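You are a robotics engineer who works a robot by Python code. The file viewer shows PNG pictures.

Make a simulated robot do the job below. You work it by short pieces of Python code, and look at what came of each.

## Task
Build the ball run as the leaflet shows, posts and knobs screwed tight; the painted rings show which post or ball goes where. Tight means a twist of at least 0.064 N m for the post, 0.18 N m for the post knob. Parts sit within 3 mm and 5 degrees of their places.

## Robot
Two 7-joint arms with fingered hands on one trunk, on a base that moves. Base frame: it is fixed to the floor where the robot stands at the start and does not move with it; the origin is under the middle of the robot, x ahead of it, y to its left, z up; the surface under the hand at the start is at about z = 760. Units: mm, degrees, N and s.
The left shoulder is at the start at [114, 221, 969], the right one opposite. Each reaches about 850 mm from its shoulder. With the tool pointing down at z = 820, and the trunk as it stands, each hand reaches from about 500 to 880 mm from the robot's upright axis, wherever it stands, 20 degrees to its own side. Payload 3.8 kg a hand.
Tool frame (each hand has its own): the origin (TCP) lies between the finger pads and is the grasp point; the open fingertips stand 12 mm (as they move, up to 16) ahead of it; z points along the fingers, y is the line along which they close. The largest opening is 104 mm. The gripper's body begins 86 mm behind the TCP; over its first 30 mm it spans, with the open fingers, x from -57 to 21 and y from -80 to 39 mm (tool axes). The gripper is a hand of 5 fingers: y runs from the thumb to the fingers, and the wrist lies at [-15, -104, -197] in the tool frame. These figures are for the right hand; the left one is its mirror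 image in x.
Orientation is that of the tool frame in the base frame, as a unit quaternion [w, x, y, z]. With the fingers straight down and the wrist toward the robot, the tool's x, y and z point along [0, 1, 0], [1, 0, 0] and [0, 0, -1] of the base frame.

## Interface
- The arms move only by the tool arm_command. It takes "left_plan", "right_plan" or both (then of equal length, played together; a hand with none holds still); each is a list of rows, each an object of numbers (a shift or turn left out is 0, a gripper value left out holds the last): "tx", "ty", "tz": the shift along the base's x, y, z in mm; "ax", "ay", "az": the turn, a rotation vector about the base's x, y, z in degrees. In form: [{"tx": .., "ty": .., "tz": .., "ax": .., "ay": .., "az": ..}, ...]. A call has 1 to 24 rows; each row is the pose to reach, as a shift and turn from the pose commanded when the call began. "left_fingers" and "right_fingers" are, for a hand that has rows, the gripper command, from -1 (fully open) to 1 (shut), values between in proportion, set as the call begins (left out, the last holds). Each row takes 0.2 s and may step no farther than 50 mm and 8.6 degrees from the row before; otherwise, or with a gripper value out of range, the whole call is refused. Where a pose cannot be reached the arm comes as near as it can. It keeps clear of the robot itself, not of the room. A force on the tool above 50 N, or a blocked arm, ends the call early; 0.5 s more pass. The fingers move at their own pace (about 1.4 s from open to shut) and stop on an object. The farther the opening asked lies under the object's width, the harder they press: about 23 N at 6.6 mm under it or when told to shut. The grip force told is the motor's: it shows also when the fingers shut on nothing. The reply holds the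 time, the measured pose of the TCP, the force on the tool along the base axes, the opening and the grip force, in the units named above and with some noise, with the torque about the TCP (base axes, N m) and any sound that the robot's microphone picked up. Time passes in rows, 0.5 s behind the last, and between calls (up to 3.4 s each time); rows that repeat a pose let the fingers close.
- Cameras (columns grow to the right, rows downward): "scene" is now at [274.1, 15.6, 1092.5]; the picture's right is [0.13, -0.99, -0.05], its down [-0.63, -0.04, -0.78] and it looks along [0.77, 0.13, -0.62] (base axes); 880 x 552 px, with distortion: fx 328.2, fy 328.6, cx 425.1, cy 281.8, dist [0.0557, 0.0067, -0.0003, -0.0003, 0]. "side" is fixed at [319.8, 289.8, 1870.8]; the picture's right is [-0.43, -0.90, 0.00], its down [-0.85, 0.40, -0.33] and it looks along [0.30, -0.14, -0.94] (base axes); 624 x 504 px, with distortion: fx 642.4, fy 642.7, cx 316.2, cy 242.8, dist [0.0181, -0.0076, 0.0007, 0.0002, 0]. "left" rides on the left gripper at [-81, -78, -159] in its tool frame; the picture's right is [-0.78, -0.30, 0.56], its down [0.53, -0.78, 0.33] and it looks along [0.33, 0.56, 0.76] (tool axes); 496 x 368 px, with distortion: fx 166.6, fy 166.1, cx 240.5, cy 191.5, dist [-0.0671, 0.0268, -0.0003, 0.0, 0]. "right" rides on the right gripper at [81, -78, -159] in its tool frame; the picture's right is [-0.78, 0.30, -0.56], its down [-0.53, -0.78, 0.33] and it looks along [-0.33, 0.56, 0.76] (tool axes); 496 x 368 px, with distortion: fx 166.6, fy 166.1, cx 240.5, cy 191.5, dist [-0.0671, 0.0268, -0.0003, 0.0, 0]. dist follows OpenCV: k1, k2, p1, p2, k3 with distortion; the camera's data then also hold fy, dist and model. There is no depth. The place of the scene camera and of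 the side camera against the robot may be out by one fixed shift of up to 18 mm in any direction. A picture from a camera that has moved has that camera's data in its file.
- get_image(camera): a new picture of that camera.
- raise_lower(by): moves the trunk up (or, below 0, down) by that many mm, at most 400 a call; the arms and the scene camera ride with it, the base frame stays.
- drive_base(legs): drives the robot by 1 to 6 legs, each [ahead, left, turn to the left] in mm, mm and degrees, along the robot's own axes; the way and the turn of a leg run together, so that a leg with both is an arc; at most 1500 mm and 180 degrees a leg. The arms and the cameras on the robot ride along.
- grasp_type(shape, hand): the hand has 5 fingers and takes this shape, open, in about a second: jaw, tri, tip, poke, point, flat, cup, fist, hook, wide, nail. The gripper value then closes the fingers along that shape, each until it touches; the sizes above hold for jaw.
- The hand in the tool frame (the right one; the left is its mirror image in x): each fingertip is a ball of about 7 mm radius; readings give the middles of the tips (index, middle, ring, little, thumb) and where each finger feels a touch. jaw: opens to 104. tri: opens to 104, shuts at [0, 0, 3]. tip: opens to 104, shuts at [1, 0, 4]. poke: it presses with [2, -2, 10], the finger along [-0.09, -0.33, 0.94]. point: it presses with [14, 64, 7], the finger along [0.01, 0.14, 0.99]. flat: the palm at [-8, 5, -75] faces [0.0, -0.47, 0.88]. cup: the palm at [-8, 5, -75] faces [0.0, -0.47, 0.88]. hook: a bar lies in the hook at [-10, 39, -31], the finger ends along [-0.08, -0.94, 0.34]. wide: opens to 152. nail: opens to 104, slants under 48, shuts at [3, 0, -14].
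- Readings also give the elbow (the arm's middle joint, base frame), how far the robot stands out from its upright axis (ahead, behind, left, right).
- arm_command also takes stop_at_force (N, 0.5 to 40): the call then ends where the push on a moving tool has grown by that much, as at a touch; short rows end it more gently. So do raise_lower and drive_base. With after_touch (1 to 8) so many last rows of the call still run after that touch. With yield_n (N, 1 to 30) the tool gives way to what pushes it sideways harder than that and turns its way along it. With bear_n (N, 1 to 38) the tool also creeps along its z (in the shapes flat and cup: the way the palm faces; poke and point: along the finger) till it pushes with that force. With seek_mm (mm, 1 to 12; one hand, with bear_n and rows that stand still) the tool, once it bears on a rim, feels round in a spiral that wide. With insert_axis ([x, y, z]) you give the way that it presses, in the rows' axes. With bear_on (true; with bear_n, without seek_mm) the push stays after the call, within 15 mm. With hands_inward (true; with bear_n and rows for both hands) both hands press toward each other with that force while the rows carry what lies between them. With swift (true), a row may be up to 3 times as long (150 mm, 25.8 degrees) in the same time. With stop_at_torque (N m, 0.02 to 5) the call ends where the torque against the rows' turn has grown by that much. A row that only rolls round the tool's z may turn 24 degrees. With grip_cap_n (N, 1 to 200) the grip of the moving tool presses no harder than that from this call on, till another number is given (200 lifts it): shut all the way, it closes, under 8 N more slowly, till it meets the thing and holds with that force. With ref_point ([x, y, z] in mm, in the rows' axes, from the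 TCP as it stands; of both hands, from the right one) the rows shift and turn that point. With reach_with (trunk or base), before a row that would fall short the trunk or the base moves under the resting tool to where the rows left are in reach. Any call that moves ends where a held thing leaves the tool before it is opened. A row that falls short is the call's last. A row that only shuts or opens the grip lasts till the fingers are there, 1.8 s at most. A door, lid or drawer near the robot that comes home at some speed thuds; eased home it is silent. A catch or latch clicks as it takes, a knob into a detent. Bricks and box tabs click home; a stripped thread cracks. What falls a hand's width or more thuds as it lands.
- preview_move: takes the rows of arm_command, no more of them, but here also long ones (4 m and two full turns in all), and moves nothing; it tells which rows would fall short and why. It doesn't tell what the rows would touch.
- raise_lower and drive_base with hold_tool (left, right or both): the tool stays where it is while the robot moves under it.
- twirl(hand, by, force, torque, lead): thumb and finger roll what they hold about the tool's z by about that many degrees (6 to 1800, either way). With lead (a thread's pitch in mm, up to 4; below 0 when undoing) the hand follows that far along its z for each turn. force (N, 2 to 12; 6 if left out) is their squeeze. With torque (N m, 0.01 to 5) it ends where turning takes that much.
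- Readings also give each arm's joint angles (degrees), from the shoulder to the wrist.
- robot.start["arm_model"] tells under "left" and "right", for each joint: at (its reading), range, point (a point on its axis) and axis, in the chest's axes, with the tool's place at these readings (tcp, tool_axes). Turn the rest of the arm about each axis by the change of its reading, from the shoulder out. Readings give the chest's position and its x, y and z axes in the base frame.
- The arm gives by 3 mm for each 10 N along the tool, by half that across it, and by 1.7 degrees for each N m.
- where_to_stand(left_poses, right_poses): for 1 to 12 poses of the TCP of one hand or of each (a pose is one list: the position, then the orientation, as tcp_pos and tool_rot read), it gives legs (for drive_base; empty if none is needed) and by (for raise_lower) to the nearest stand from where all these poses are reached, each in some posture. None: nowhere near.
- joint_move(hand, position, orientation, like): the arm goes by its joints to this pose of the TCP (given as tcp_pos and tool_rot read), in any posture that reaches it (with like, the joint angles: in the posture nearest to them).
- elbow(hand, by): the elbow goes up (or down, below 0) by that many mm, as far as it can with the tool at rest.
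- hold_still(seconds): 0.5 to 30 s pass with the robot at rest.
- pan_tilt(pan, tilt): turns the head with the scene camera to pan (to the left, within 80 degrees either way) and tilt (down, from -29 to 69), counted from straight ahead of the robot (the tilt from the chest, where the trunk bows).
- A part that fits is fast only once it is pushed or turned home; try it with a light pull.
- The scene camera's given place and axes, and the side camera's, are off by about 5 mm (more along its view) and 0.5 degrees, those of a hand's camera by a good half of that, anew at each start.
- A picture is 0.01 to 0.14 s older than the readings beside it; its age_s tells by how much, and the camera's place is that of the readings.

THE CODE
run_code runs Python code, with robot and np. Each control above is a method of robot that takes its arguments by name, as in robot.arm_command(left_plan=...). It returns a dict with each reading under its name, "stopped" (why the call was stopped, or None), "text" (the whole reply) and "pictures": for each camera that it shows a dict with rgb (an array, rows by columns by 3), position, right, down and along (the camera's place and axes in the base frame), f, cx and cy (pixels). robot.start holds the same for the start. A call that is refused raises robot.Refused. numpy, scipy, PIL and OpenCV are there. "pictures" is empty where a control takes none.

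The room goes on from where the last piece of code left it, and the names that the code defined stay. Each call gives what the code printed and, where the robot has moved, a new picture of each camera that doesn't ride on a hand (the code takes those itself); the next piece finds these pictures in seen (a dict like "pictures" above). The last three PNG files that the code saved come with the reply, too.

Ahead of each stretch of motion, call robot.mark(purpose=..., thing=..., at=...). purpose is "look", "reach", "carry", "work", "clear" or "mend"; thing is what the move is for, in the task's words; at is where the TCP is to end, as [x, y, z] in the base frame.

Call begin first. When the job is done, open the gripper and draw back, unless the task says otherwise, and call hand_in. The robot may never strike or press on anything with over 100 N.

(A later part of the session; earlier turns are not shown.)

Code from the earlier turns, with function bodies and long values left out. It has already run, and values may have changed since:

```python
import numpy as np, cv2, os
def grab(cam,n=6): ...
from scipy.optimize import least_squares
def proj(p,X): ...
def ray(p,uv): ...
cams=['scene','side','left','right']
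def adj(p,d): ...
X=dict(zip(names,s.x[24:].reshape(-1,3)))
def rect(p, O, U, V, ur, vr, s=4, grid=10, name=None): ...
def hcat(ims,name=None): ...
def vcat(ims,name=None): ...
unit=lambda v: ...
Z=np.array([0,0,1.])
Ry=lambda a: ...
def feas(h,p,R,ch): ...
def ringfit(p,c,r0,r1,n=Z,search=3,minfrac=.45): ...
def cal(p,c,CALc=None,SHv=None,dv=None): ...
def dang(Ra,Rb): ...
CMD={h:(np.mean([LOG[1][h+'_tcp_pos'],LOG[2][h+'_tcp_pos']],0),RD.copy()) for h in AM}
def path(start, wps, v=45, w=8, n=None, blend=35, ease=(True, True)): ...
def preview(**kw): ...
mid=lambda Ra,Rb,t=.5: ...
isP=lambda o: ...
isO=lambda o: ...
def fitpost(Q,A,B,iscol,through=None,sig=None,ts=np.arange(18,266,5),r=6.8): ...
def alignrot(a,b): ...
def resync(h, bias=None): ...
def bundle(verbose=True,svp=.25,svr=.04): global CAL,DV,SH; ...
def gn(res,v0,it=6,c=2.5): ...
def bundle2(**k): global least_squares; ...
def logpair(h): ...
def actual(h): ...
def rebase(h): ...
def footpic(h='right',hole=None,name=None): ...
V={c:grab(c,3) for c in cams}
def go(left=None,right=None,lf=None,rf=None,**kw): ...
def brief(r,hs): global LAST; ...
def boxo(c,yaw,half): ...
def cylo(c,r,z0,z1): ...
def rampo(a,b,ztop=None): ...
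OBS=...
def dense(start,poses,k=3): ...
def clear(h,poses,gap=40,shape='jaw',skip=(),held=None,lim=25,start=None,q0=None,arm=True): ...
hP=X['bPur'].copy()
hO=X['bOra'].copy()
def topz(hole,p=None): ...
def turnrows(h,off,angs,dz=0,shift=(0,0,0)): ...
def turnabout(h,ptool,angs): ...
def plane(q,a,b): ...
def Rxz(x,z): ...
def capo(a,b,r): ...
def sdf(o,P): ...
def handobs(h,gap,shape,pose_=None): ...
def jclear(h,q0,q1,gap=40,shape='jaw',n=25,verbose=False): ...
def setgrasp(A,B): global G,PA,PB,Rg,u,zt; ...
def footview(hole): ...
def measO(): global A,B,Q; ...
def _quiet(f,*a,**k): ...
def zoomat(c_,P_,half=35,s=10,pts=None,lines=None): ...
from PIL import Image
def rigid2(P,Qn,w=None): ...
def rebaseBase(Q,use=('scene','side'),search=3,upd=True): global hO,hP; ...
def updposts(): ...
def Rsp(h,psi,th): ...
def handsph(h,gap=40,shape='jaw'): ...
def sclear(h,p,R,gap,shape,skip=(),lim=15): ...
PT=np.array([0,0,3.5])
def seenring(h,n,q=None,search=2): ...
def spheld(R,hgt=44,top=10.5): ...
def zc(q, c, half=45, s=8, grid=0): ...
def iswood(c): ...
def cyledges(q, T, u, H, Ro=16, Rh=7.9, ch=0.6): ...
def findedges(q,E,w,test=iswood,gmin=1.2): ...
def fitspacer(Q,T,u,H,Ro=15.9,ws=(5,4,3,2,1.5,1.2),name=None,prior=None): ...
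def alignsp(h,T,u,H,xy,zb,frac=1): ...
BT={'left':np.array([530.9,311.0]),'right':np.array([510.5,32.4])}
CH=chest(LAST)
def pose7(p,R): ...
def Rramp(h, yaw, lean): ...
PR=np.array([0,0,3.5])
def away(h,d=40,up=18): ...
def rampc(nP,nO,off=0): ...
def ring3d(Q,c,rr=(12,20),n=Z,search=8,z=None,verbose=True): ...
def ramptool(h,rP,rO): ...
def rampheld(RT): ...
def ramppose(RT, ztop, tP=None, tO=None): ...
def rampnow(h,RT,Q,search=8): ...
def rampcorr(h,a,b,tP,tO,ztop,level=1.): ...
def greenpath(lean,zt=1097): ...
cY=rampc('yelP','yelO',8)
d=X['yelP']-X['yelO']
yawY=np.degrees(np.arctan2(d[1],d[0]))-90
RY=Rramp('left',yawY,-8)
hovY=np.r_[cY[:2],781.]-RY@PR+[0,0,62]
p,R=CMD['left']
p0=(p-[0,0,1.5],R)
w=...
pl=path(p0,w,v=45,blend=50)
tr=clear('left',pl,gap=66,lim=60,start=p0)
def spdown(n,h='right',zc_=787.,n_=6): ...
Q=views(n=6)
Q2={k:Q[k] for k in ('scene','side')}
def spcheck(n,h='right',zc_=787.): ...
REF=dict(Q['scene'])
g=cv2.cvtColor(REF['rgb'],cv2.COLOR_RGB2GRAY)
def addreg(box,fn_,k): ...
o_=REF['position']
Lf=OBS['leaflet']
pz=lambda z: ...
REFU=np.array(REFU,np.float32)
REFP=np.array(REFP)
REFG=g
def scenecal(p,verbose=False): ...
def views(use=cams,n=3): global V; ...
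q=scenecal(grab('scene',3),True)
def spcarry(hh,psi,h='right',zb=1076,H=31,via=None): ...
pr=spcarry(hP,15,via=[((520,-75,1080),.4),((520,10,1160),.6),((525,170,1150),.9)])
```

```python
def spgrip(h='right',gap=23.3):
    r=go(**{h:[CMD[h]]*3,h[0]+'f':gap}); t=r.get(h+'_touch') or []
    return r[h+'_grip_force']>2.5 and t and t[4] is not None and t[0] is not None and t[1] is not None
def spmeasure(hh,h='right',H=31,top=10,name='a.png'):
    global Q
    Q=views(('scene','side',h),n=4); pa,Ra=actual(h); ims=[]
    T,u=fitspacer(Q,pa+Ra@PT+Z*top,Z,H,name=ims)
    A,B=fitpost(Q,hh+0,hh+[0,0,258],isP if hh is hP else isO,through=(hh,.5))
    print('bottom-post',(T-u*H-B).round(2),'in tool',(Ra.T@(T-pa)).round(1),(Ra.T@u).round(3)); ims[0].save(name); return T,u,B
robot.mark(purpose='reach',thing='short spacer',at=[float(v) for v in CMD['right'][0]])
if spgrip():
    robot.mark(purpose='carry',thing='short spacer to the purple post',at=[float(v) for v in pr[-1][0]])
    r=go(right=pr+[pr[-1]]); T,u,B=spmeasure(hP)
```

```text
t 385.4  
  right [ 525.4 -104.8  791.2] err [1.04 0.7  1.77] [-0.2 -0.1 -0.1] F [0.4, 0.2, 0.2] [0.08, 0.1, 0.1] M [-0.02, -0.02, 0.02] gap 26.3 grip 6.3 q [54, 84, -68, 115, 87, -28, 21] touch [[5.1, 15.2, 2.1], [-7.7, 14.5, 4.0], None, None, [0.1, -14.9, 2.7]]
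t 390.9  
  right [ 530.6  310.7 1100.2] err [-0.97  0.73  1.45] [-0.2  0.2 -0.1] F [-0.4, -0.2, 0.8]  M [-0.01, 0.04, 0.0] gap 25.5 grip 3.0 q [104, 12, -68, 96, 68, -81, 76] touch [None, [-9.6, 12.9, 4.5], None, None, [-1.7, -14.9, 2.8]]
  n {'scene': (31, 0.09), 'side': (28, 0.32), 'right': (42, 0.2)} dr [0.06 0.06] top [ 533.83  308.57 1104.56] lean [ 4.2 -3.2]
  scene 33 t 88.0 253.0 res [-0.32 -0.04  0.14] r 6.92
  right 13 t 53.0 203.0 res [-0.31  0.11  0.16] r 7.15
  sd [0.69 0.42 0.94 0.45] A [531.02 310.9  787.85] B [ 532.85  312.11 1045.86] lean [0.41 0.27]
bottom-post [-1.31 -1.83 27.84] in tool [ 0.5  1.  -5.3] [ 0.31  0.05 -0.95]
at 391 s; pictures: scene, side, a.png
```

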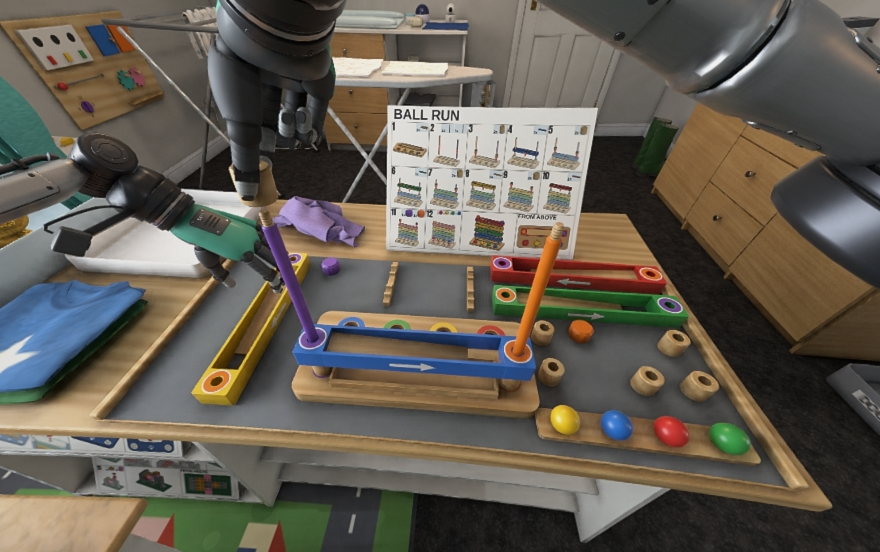

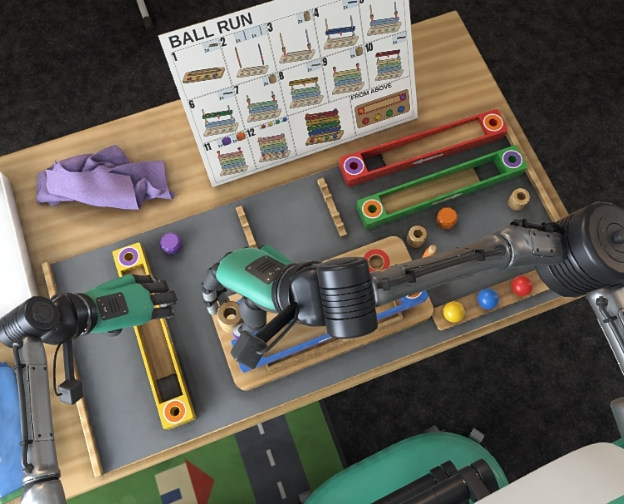

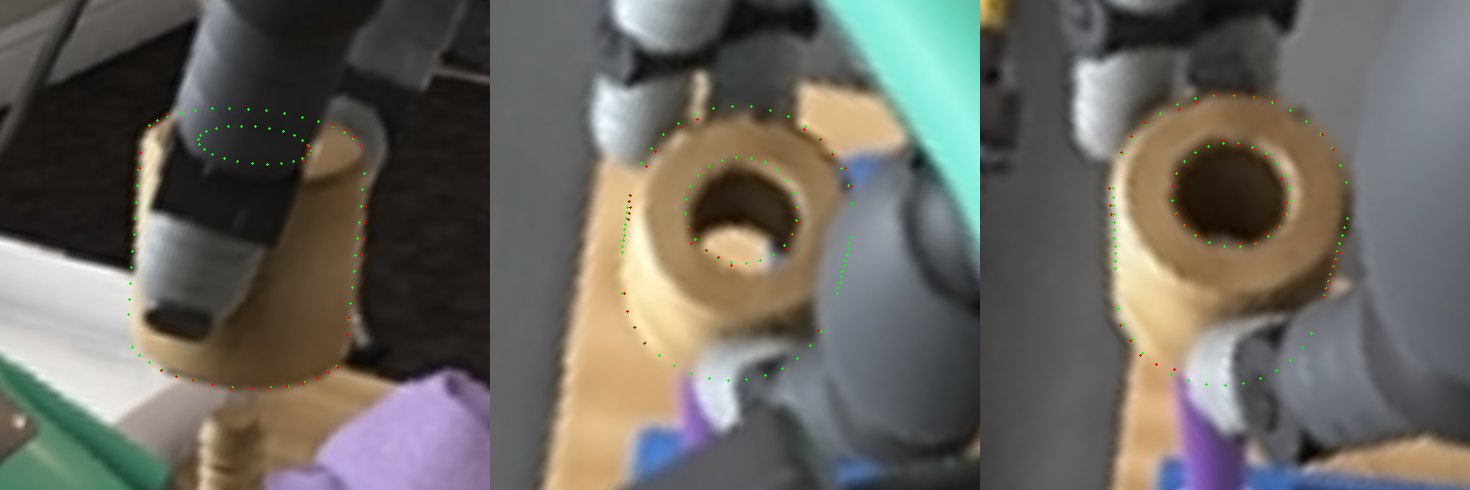

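```python
ims=[]
Q2={k:Q[k] for k in ('scene','side')}
for dx in ([-2,-1,0],[-1,0,1]):
    T2,u2=fitspacer(Q2,T+dx,u,31,ws=(3,2.5,2,1.5,1.2),name=ims); print((T2-u2*31).round(2))
vcat(ims,'a.png')
print(ringfit(Q['side'],T2,5.5,11,n=u2,search=2),ringfit(Q['right'],T2,5.5,11,n=u2,search=2))
```

```text
n {'scene': (32, 0.11), 'side': (31, 0.14)} dr [0.09 0.2 ] top [ 532.89  307.91 1105.1 ] lean [ 4.2 -3.4]
[ 530.63  309.75 1074.23]
  n {'scene': (34, 0.18), 'side': (28, 0.18)} dr [0.21 0.09] top [ 532.67  308.02 1105.26] lean [ 6.3 -0.1]
[ 529.27  308.07 1074.45]
(array([ 531.97,  308.45, 1105.34]), np.float64(0.7083333333333334), np.float64(0.20598936554268882)) (array([ 533.58,  309.19, 1105.16]), np.float64(1.0), np.float64(0.26656412175550404))
at 391 s; pictures: a.png
```

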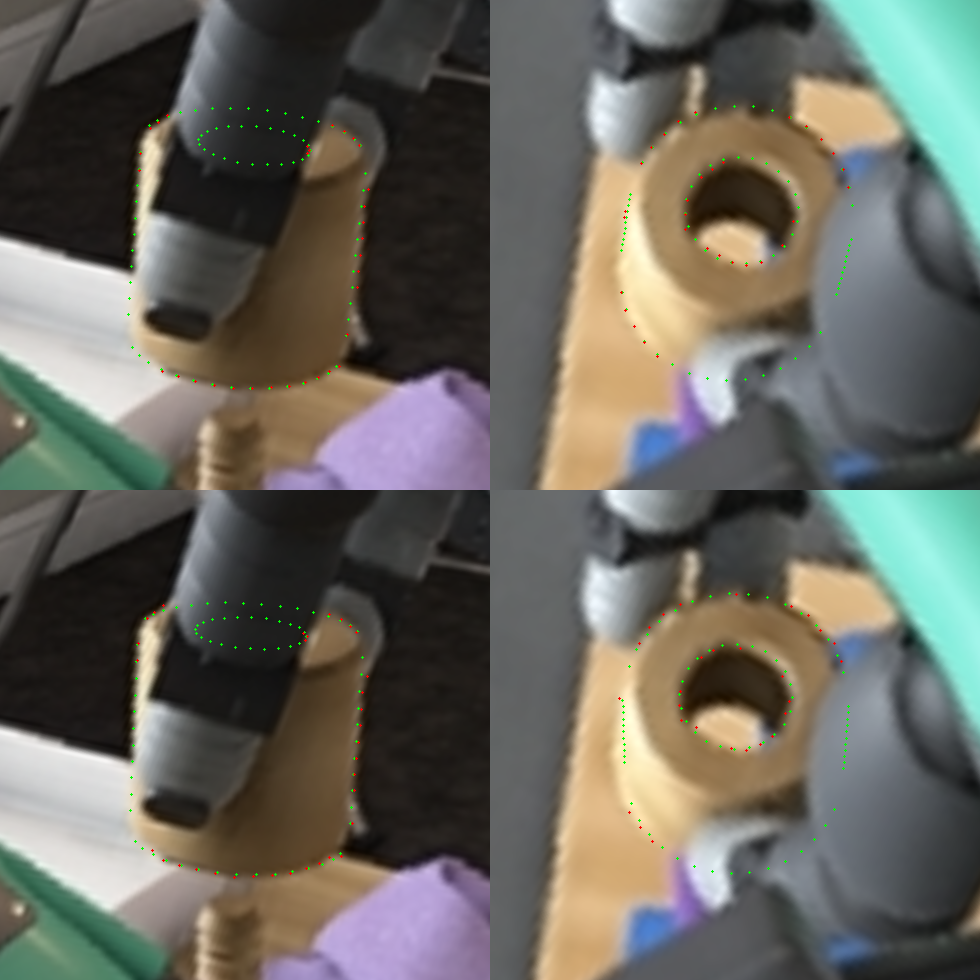

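```python
def spenter(h,T,u,xy,H=31,psi=None,th=26,top=10,zend=985):
    pa,Ra=actual(h); p,R=CMD[h]; a=alignsp(h,T,u,H,xy,1069); print(a[0]-p,dang(a[1],R))
    ps=[(p+(a[0]-p)*np.array([t_,t_,t_**1.5]),mid(R,a[1],t_)) for t_ in (.3,.7,1)]+[(a[0]-[0,0,z_],a[1]) for z_ in np.r_[2,5,np.arange(9,44.1,5)]]
    k=Ra.T@(T-u*top-pa); b=ps[-1]; c=b[0]+b[1]@k          # pinch point on the axis
    up=b[1].T@Z; t0=np.degrees(np.arctan2(up[0],-up[2])); Re=b[1]@Ry(th-t0); print('tilt',round(t0,1),'->',(Re.T@Z).round(3),'pinch',k.round(1))
    for t_ in np.linspace(0,1,9)[1:]:
        Rm=mid(b[1],Re,t_); ps.append((c-Rm@k-[0,0,(1025-zend)*t_],Rm))
    return ps
T=np.array([532.7,308.1,1105.1]); u=unit([np.radians(4.2),np.radians(-3.3),1])
ps=spenter('right',T,u,BT['left']); clear('right',ps,gap=27,shape='tri',lim=45)
r=go(right=ps+[ps[-1]]*2,stop_at_force=2.5)
Q=views(('scene','side','right'),n=3); pa,Ra=actual('right'); ims=[]
T,u=fitspacer(Q,np.r_[hP[:2],1016.],Z,31,ws=(3,2,1.5,1.2),name=ims); print('in tool',(Ra.T@(T-pa)).round(1),(Ra.T@u).round(3))
vcat([ims[0],hcat([zc(Q[k],np.r_[hP[:2],1040.],70,3.5) for k in Q])],'a.png')
```

```text
[-1.39  2.58 -5.2 ] [-3.29 -4.19  0.  ]
tilt 17.7 -> [ 0.44  0.06 -0.9 ] pinch [-2.6 -0.7  3.7]
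clear right {'postP': (6.4, 15, 4)} nS 32 ('ikerr 0.0', [97, 18, -78, 107, 57, -68, 84])
t 395.6  
  right [ 529.7  311.6 1010.3] err [-0.64 -0.34  0.61] [-0.1  0.2 -0.2] F [-0.3, 0.1, 1.1] [-0.07, -0.31, 0.62] M [-0.03, -0.02, 0.04] gap 24.1 grip 2.4 q [95, 18, -76, 106, 56, -70, 83] touch [[5.1, 13.0, 2.4], [-8.5, 14.1, 4.3], None, None, [-1.7, -15.0, 2.7]]
  n {'scene': (31, 0.21), 'side': (39, 0.15), 'right': (19, 0.32)} dr [-0.1  -0.07] top [ 530.64  310.33 1017.07] lean [ 1.8 -1.1]
in tool [ 0.6  0.8 -7.1] [ 0.41  0.07 -0.91]
at 396 s; pictures: scene, side, a.png
```

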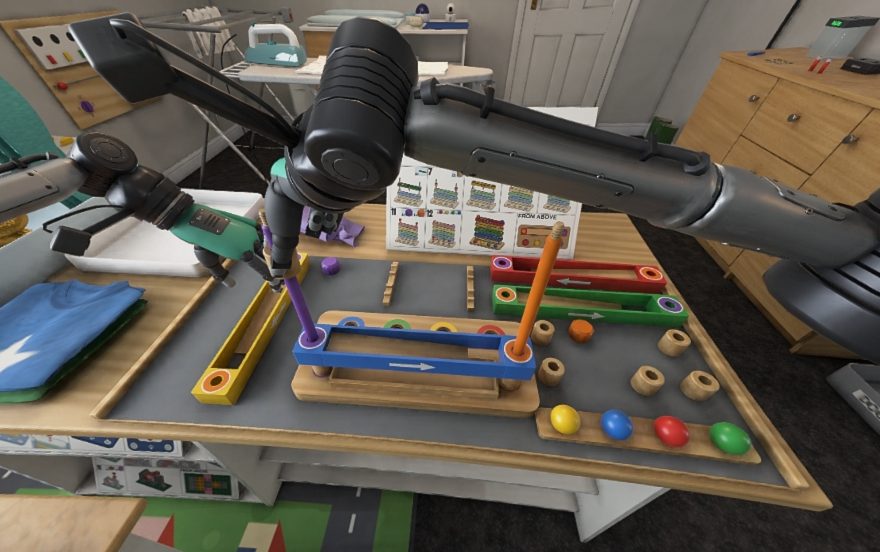

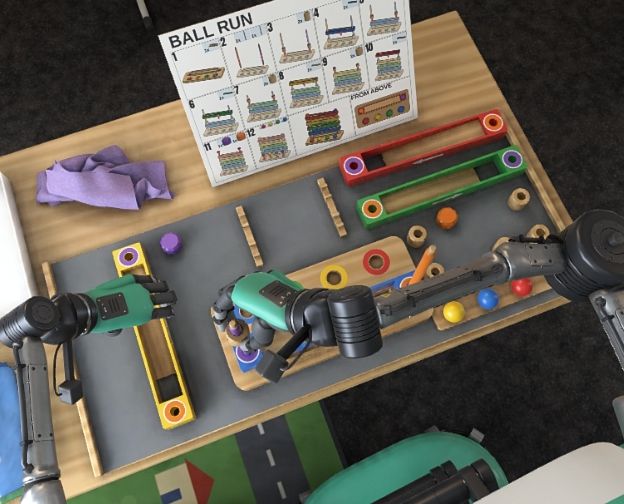

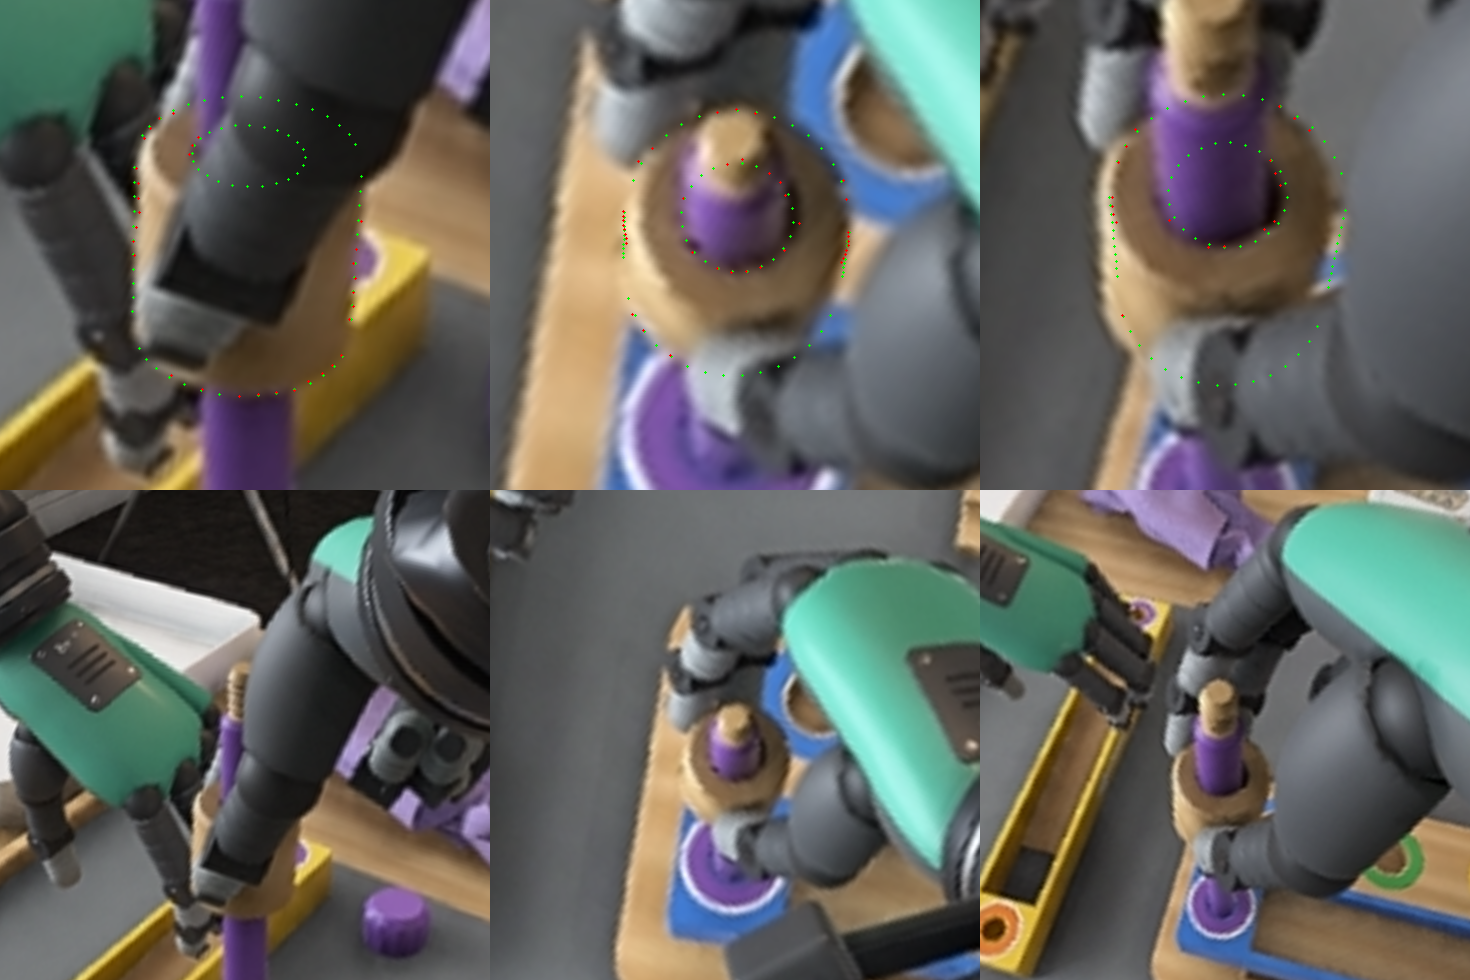

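```python
def spdown2(h,dz,dxy=(0,0)):
    p,R=CMD[h]; n=max(3,int(dz/15)); ps=[(p+np.r_[np.array(dxy)*min(1,t_*4),-dz*t_],R) for t_ in np.linspace(0,1,n+1)[1:]]
    clear(h,ps,gap=27,shape='tri',lim=80); return go(**{h:ps+[ps[-1]]*2},stop_at_force=2.5)
r=spdown2('right',1017.1-893.8,(.3,-.3))
Q=views(('scene','side','right'),n=3); ims=[]
T,u=fitspacer(Q,np.r_[hP[:2],894.],Z,31,ws=(3,2,1.5,1.2),name=ims); ims[0].save('a.png')
OBS['s2P']=cylo(hP,16,863,894)
def tospacer(n,psi,via,h='right',th=25):
    Rs=Rsp(h,psi,th); hov=np.r_[X[n][:2],787.]-Rs@PT+[0,-.7,40]; a=away(h,40,16); R=a[1]
    w=[(a[0],R,1.8)]+[(np.array(v_,float),mid(R,Rs,t_)) for v_,t_ in via]+[(hov+[2,-4,45],Rs),(hov,Rs,1.5)]
    ps=path(CMD[h],w,v=45,blend=40); tr=clear(h,ps,gap=46,shape='tri',lim=45); preview(**{h:ps}); print(len(ps),sclear(h,hov-[0,0,40],Rs,45,'tri',[n],lim=15)); return ps
for via in ([((570,170,1030),.3),((590,30,1065),.6),((560,-50,980),.9)],[((550,170,1050),.3),((550,40,1110),.6),((540,-50,1020),.9)]):
    pr=tospacer('sB',3,via)
```

```text
clear right {'postP': (6.2, 1, 22), 'blue': (10.8, 7, 4), 's1P': (41.0, 7, 4), 'postO': (47.1, 5, 34), 'tray': (73.4, 7, 4)} nS 32 ('ikerr 0.0', [83, 20, -85, 106, 41, -61, 87])
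t 401.1  
  right [530.3 313.2 887.5] err [-0.34  1.56  1.11] [-0.1  0.4 -0.2] F [0.1, -0.6, 0.5] [-0.7, 0.37, 0.18] M [-0.01, 0.01, -0.01] gap 24.1 grip 3.0 q [84, 19, -85, 106, 41, -61, 87] touch [[5.6, 12.8, 2.0], [-7.6, 13.3, 4.6], None, None, [-0.9, -14.7, 2.9]]
  n {'scene': (23, 0.31), 'side': (18, 0.23), 'right': (27, 0.21)} dr [ 0.05 -0.06] top [531.21 310.79 894.51] lean [4.2 0.9]
clear right {'s2P': (4.8, 0, 0), 'postP': (13.8, 0, 0), 'blue': (14.2, 0, 4), 'sB': (22.5, 16, 4), 'postO': (24.6, 8, 24), 'ballY': (26.3, 16, 22), 'sA': (31.1, 16, 4), 'base': (38.8, 16, 0)} nS 32 ('ikerr 0.0', [70, 80, -79, 125, 58, -36, 62])
PREVIEW ['every row is in reach']
17 {'table': (9.6, 4), 'sA': (11.2, 5), 'base': (11.5, 0), 'ballY': (13.1, 24)}
clear right {'s2P': (4.8, 0, 0), 'postP': (13.8, 0, 0), 'blue': (14.2, 0, 4), 'postO': (17.3, 10, 22), 'sB': (22.5, 17, 4), 'ballY': (26.3, 17, 22), 'sA': (31.1, 17, 4), 'base': (38.8, 17, 0)} nS 32 ('ikerr 0.0', [69, 80, -78, 125, 58, -37, 62])
PREVIEW ['every row is in reach']
18 {'table': (9.6, 4), 'sA': (11.2, 5), 'base': (11.5, 0), 'ballY': (13.1, 24)}
at 401 s; pictures: scene, side, a.png
```

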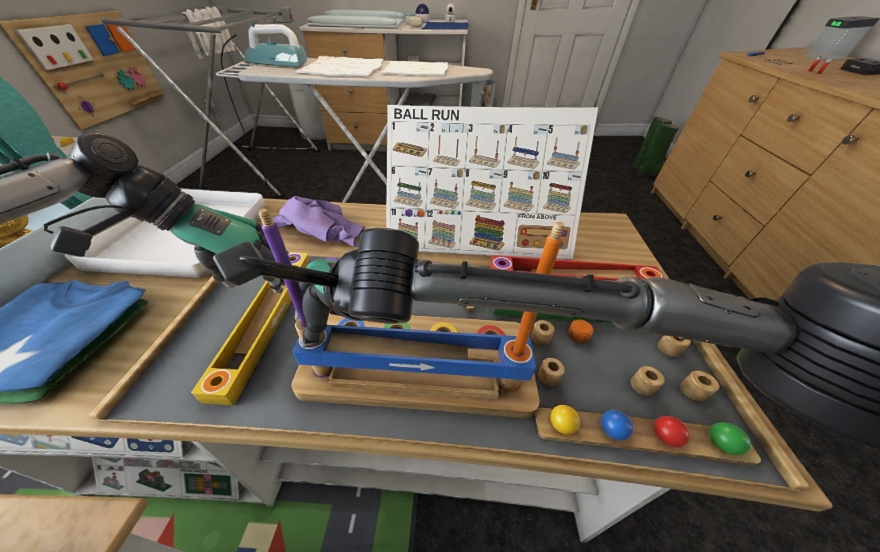

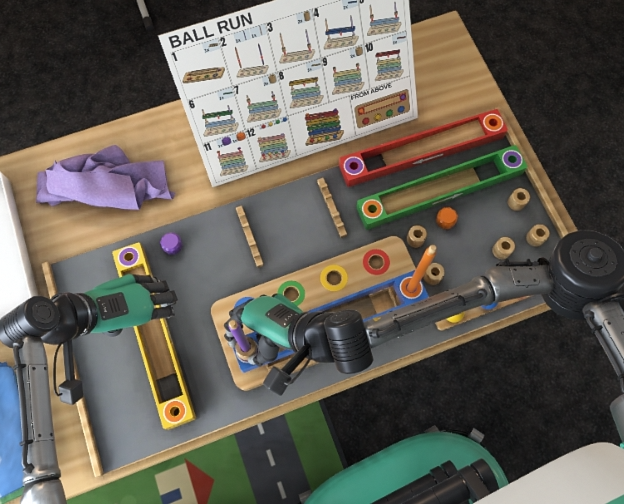

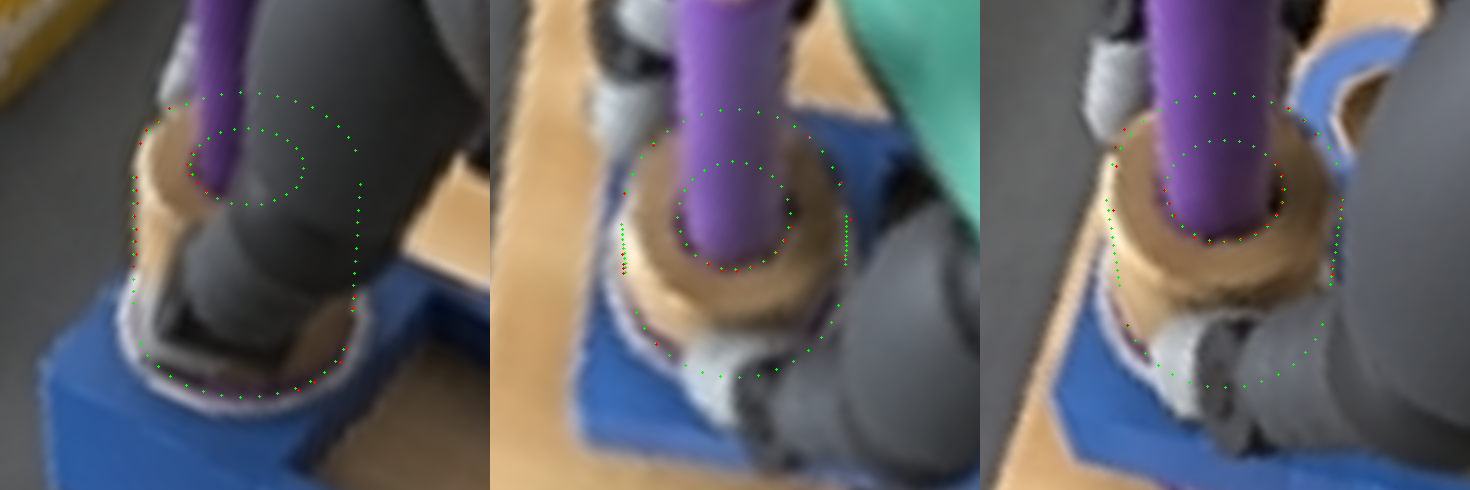

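```python
pr=tospacer('sB',3,[((575,170,1035),.3),((603,20,1070),.6),((570,-70,985),.9)])
def release(h,gap=46,dz=.8,n=2,thing='short spacer'):
    p0=(CMD[h][0]-[0,0,dz],CMD[h][1]); robot.mark(purpose='clear',thing=thing,at=[float(v) for v in p0[0]]); return [p0]*n
r=go(right=release('right')+pr[:3],rf=46)
robot.mark(purpose='reach',thing='short spacer',at=[float(v) for v in pr[-1][0]])
r=go(right=pr[3:]+[pr[-1]])
pr=spdown('sB',n_=5); r=go(right=pr+[pr[-1]]); spcheck('sB')
Image.fromarray(grab('right',2)['rgb'][130:290,150:330]).resize((900,800),Image.BICUBIC).save('c.png')
```

```text
clear right {'s2P': (4.8, 0, 0), 'postP': (13.9, 0, 0), 'blue': (14.1, 0, 4), 'sB': (22.5, 17, 4), 'ballY': (26.3, 17, 22), 'sA': (31.1, 17, 4), 'postO': (33.4, 8, 24), 'base': (38.8, 17, 0)} nS 32 ('ikerr 0.0', [69, 80, -79, 125, 58, -37, 62])
PREVIEW ['every row is in reach']
18 {'table': (9.6, 4), 'sA': (11.2, 5), 'base': (11.5, 0), 'ballY': (13.1, 24)}
t 403.6  
  right [543.7 254.4 928.9] err [-0.15  1.51  1.57] [ 0.2 -0.1 -0.2] F [-0.1, 0.4, -0.6]  M [-0.04, -0.01, 0.02] gap 44.4 grip 0.1 q [88, 30, -82, 113, 50, -61, 82] touch 
t 407.0  
  right [530.4 -35.5 830.1] err [ 0.59  2.11 -0.07] [-0.1  0.1 -0.1] F [-0.1, -0.2, -0.2]  M [-0.02, 0.01, -0.02] gap 44.4 grip 0.0 q [66, 79, -76, 125, 57, -37, 62] touch 
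sB seen [-0.38  1.34  0.  ]
d [ -0.58  -1.01 -40.39] {'base': (9.5, 0), 'table': (9.6, 4), 'sA': (11.2, 5), 'ballY': (11.9, 24)}
t 408.6  
  right [529.9 -36.2 790.9] err [0.67 2.42 1.12] [-0.1  0.1 -0.1] F [0.3, -0.5, -0.3]  M [-0.06, 0.0, -0.02] gap 44.4 grip 0.0 q [62, 77, -77, 122, 51, -33, 64] touch 
sB axis in tool [0.51 0.01 4.3 ]
at 409 s; pictures: scene, side, c.png
```

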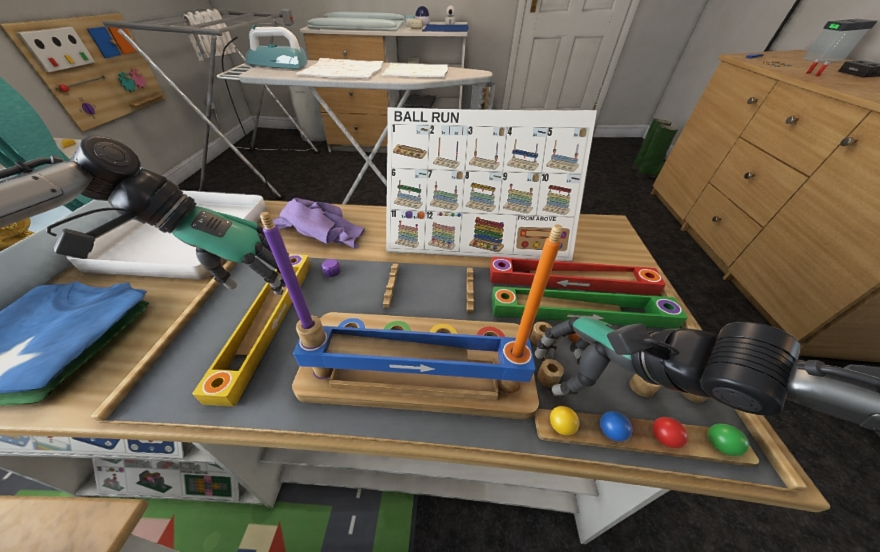

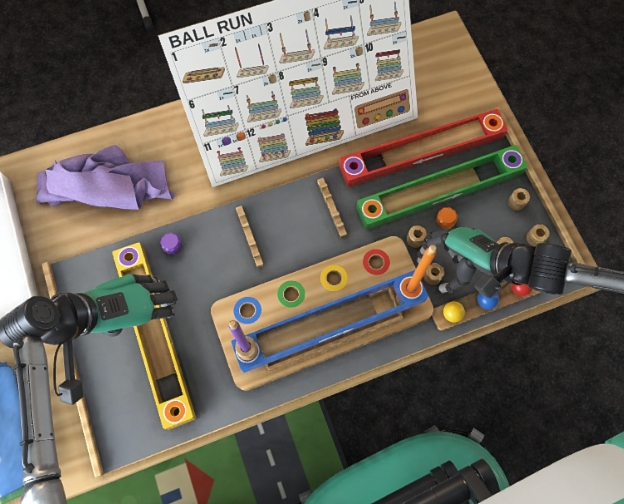

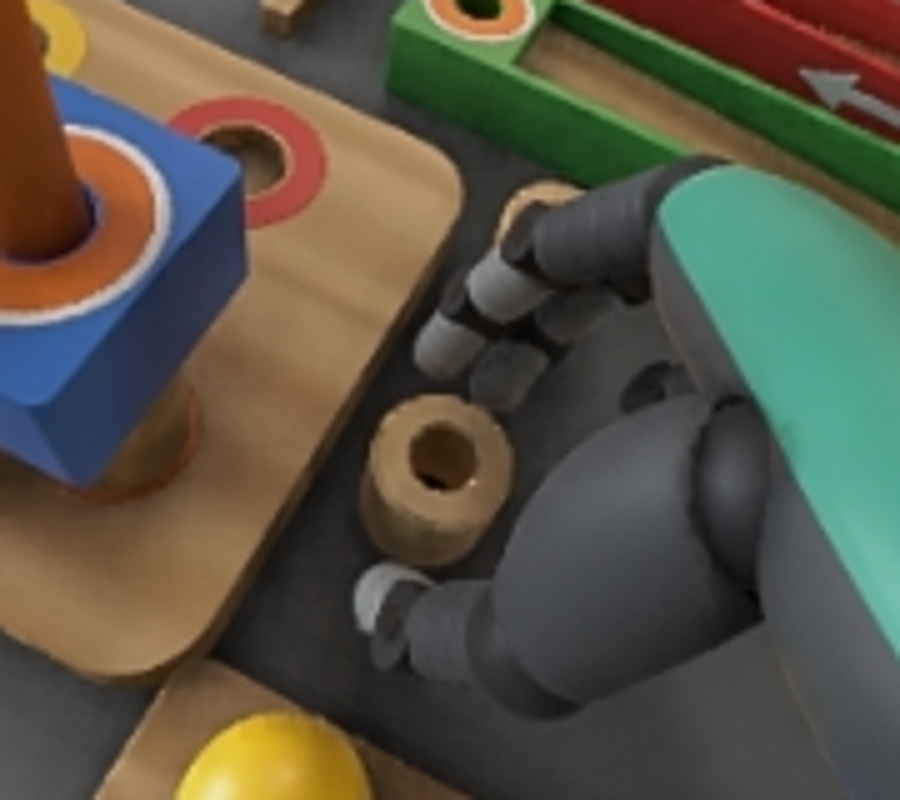

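```python
OBS.pop('sB'); pr=spcarry(hO,10)
if spgrip(gap=22.6):
    robot.mark(purpose='carry',thing='short spacer to the orange post',at=[float(v) for v in pr[-1][0]])
    r=go(right=pr+[pr[-1]]); T,u,B=spmeasure(hO)
    T2,u2=fitspacer({k:Q[k] for k in ('scene','side')},T,u,31,ws=(2,1.5,1.2))
```

```text
clear right {'table': (-0.6, 0, 33), 'postO': (7.0, 11, 33), 'base': (14.5, 0, 0), 'ballY': (17.5, 0, 24), 'sA': (18.5, 0, 5), 'ballB': (30.1, 0, 24), 'blue': (32.3, 2, 33), 'kO': (37.5, 0, 14), 's1O': (40.2, 2, 33)} nS 34 ('ikerr 0.0', [97, 64, -57, 124, 88, -78, 59])
PREVIEW ['every row is in reach']
12
t 410.2  
  right [530.  -36.1 790.9] err [0.77 2.52 1.12] [-0.1  0.1 -0.1] F [0.3, -0.5, 0.1] [-0.09, -0.16, -0.07] M [0.01, 0.01, 0.03] gap 25.5 grip 9.5 q [62, 77, -77, 122, 51, -33, 64] touch [[7.4, 13.0, 3.0], [-6.2, 13.6, 4.4], None, None, [1.1, -15.3, 3.1]]
t 413.3  
  right [ 511.4   33.6 1099.2] err [0.5  1.63 0.45] [-0.   0.1 -0.1] F [1.6, 0.1, 0.1]  M [0.0, 0.01, 0.03] gap 25.1 grip 8.9 q [101, 65, -60, 124, 90, -77, 59] touch [[8.5, 14.0, 2.8], [-6.1, 14.1, 5.0], None, None, [0.7, -14.7, 2.8]]
  n {'scene': (60, 0.2), 'side': (45, 0.17), 'right': (34, 0.3)} dr [-0.06  0.38] top [ 510.31   35.34 1106.01] lean [0.4 1.3]
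  scene 33 t 68.0 248.0 res [0.   0.21 0.34] r 7.1
  side 25 t 28.0 243.0 res [-0.35 -0.24 -0.18] r 6.9
  right 12 t 58.0 203.0 res [-0.6  -0.43  0.43] r 6.7
  sd [0.51 0.59 0.74 0.52] A [510.75  32.4  787.83] B [ 509.72   33.   1045.84] lean [-0.23  0.13]
bottom-post [ 0.39  1.63 29.18] in tool [ 5.  -0.4 -4.4] [ 0.4   0.01 -0.92]
  n {'scene': (61, 0.17), 'side': (46, 0.15)} dr [-0.13  0.39] top [ 510.14   35.37 1106.14] lean [0.7 0.8]
at 413 s; pictures: scene, side, a.png
```

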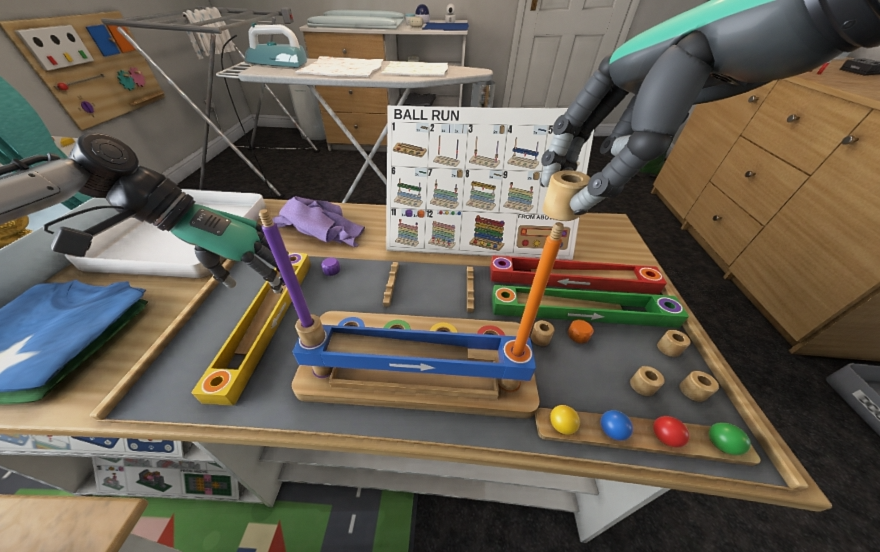

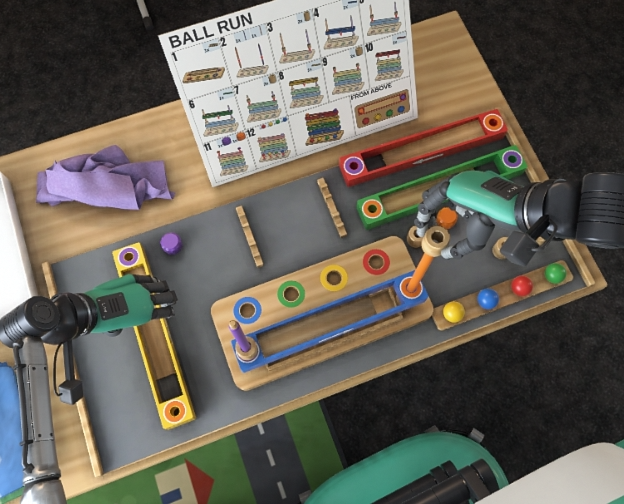

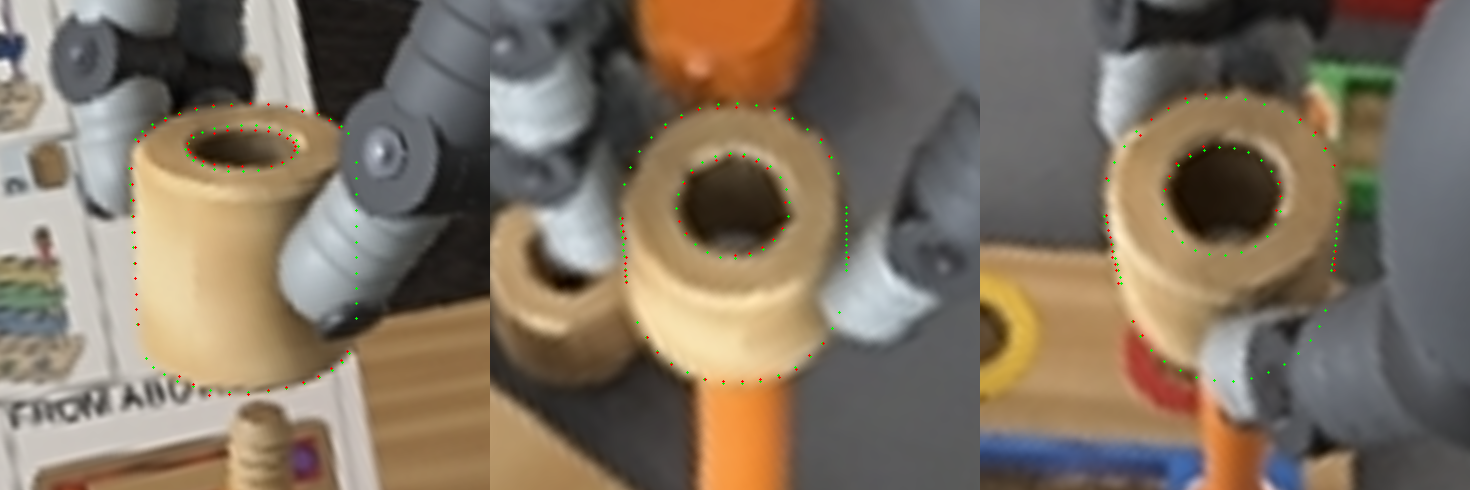

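```python
T=(T+T2)/2; u=unit(u+u2)
ps=spenter('right',T,u,(510.2,32.6),th=24.5)
r=go(right=ps,stop_at_force=2.5)
def sptop(hh,zg,H=31,name='a.png'):
    global Q
    Q=views(('scene','side','right'),n=2); ims=[]
    T,u=fitspacer(Q,np.r_[hh[:2],zg],Z,H,ws=(3,2,1.5,1.2),name=ims); ims[0].save(name); return T
if not r['stopped']:
    T=sptop(hO,1016.)
    if abs(T[2]-1016)<4 and np.linalg.norm(r['right_force'][:2])<2.5:
        r=spdown2('right',T[2]-893.8,(.4,0)); T=sptop(hO,894.)
```

```text
[ 0.03 -2.65 -6.12] [ 1.04 -0.52 -0.  ]
tilt 22.9 -> [ 0.41  0.01 -0.91] pinch [ 1.2 -0.6  4.7]
t 418.0  
  right [ 510.8   30.3 1008.9] err [-0.15  1.08  0.35] [ 0.  0. -0.] F [-0.2, -0.3, 0.2]  M [-0.05, 0.0, 0.03] gap 24.3 grip 3.4 q [88, 72, -65, 132, 81, -62, 59] touch [[8.1, 14.2, 2.9], [-6.2, 14.2, 5.4], None, None, [0.3, -15.6, 3.3]]
  n {'scene': (46, 0.12), 'side': (36, 0.15), 'right': (47, 0.23)} dr [0.06 0.09] top [ 509.73   32.54 1017.15] lean [-1.5 -1.9]
clear right {'postO': (6.1, 7, 22), 'blue': (8.9, 7, 4), 's1O': (39.2, 7, 4), 'tray': (71.8, 7, 4)} nS 32 ('ikerr 0.0', [74, 74, -74, 132, 61, -47, 63])
t 423.9 STOP: stopped in row 10 (right hand): the force on the tool changed by as much as was asked; the commanded pose now lies on the row's line, as far along as the tool got 
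  right [511.1  29.5 887. ] err [-0.25  0.28  1.81] [ 0.  0. -0.] F [-0.7, 0.2, -0.4] [-0.99, -0.98, 1.45] M [-0.01, 0.0, 0.0] gap 25.0 grip 5.4 q [77, 74, -77, 132, 61, -47, 63] touch [[8.7, 14.3, 3.9], [-6.0, 12.4, 5.0], None, None, [0.5, -14.7, 3.4]]
  n {'scene': (27, 0.16), 'side': (25, 0.09), 'right': (35, 0.15)} dr [ 0.01 -0.1 ] top [510.41  33.25 894.22] lean [0.6 1.7]
at 424 s; pictures: scene, side, a.png
```

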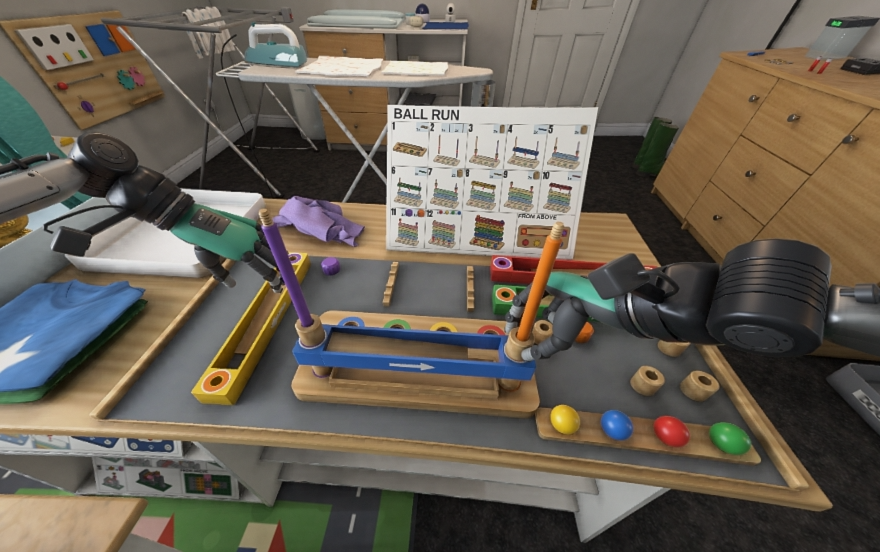

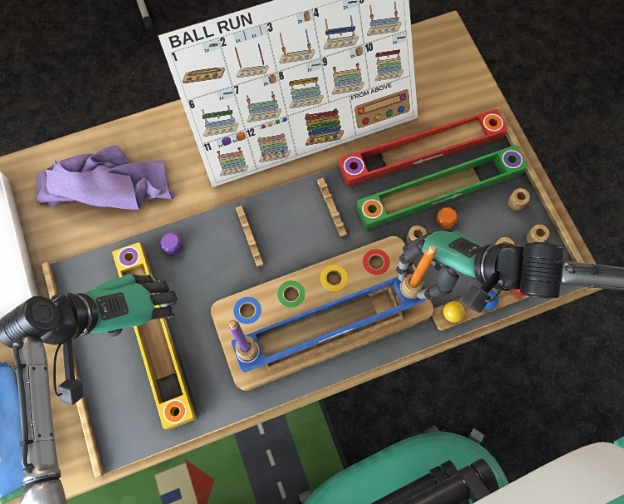

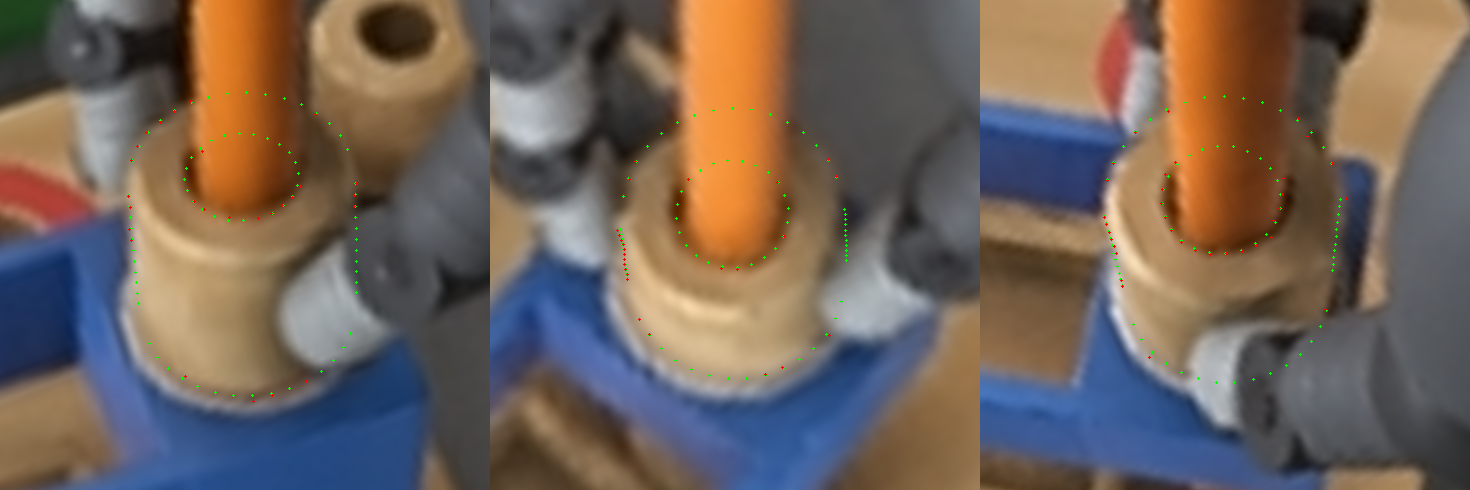

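```python
OBS['s2O']=cylo(hO,16,863,894)
Q=views(n=4); rebaseBase(Q)
ims=[]
for k in ('scene','side','right'):
    ims.append(rect(Q[k],[0,0,788],[0,-1,0],[1,0,0],(75,150),(580,665),6,10))
hcat(ims).save('a.png')
ims=[]
for k in ('scene','side','left'):
    ims.append(rect(Q[k],[0,0,788],[0,-1,0],[1,0,0],(-395,-320),(740,825),6,10))
hcat(ims).save('b.png'); print(OBS['kO'],OBS['kP'])
```

```text
bRed side [0.06 0.02] 1.0;   bYel side [0.01 0.03] 1.0;   bGrn side [0.02 0.03] 1.0;   bBlu side [ 0.04 -0.01] 1.0;
 base turn 0.00 hP [0.03 0.02 0.  ] hO [0.04 0.01 0.  ]
('cyl', array([ 614.56, -108.55]), 18, 765.8, 789) ('cyl', array([781.88, 357.4 ]), 18, 765.8, 789)
at 424 s; pictures: a.png, b.png
```

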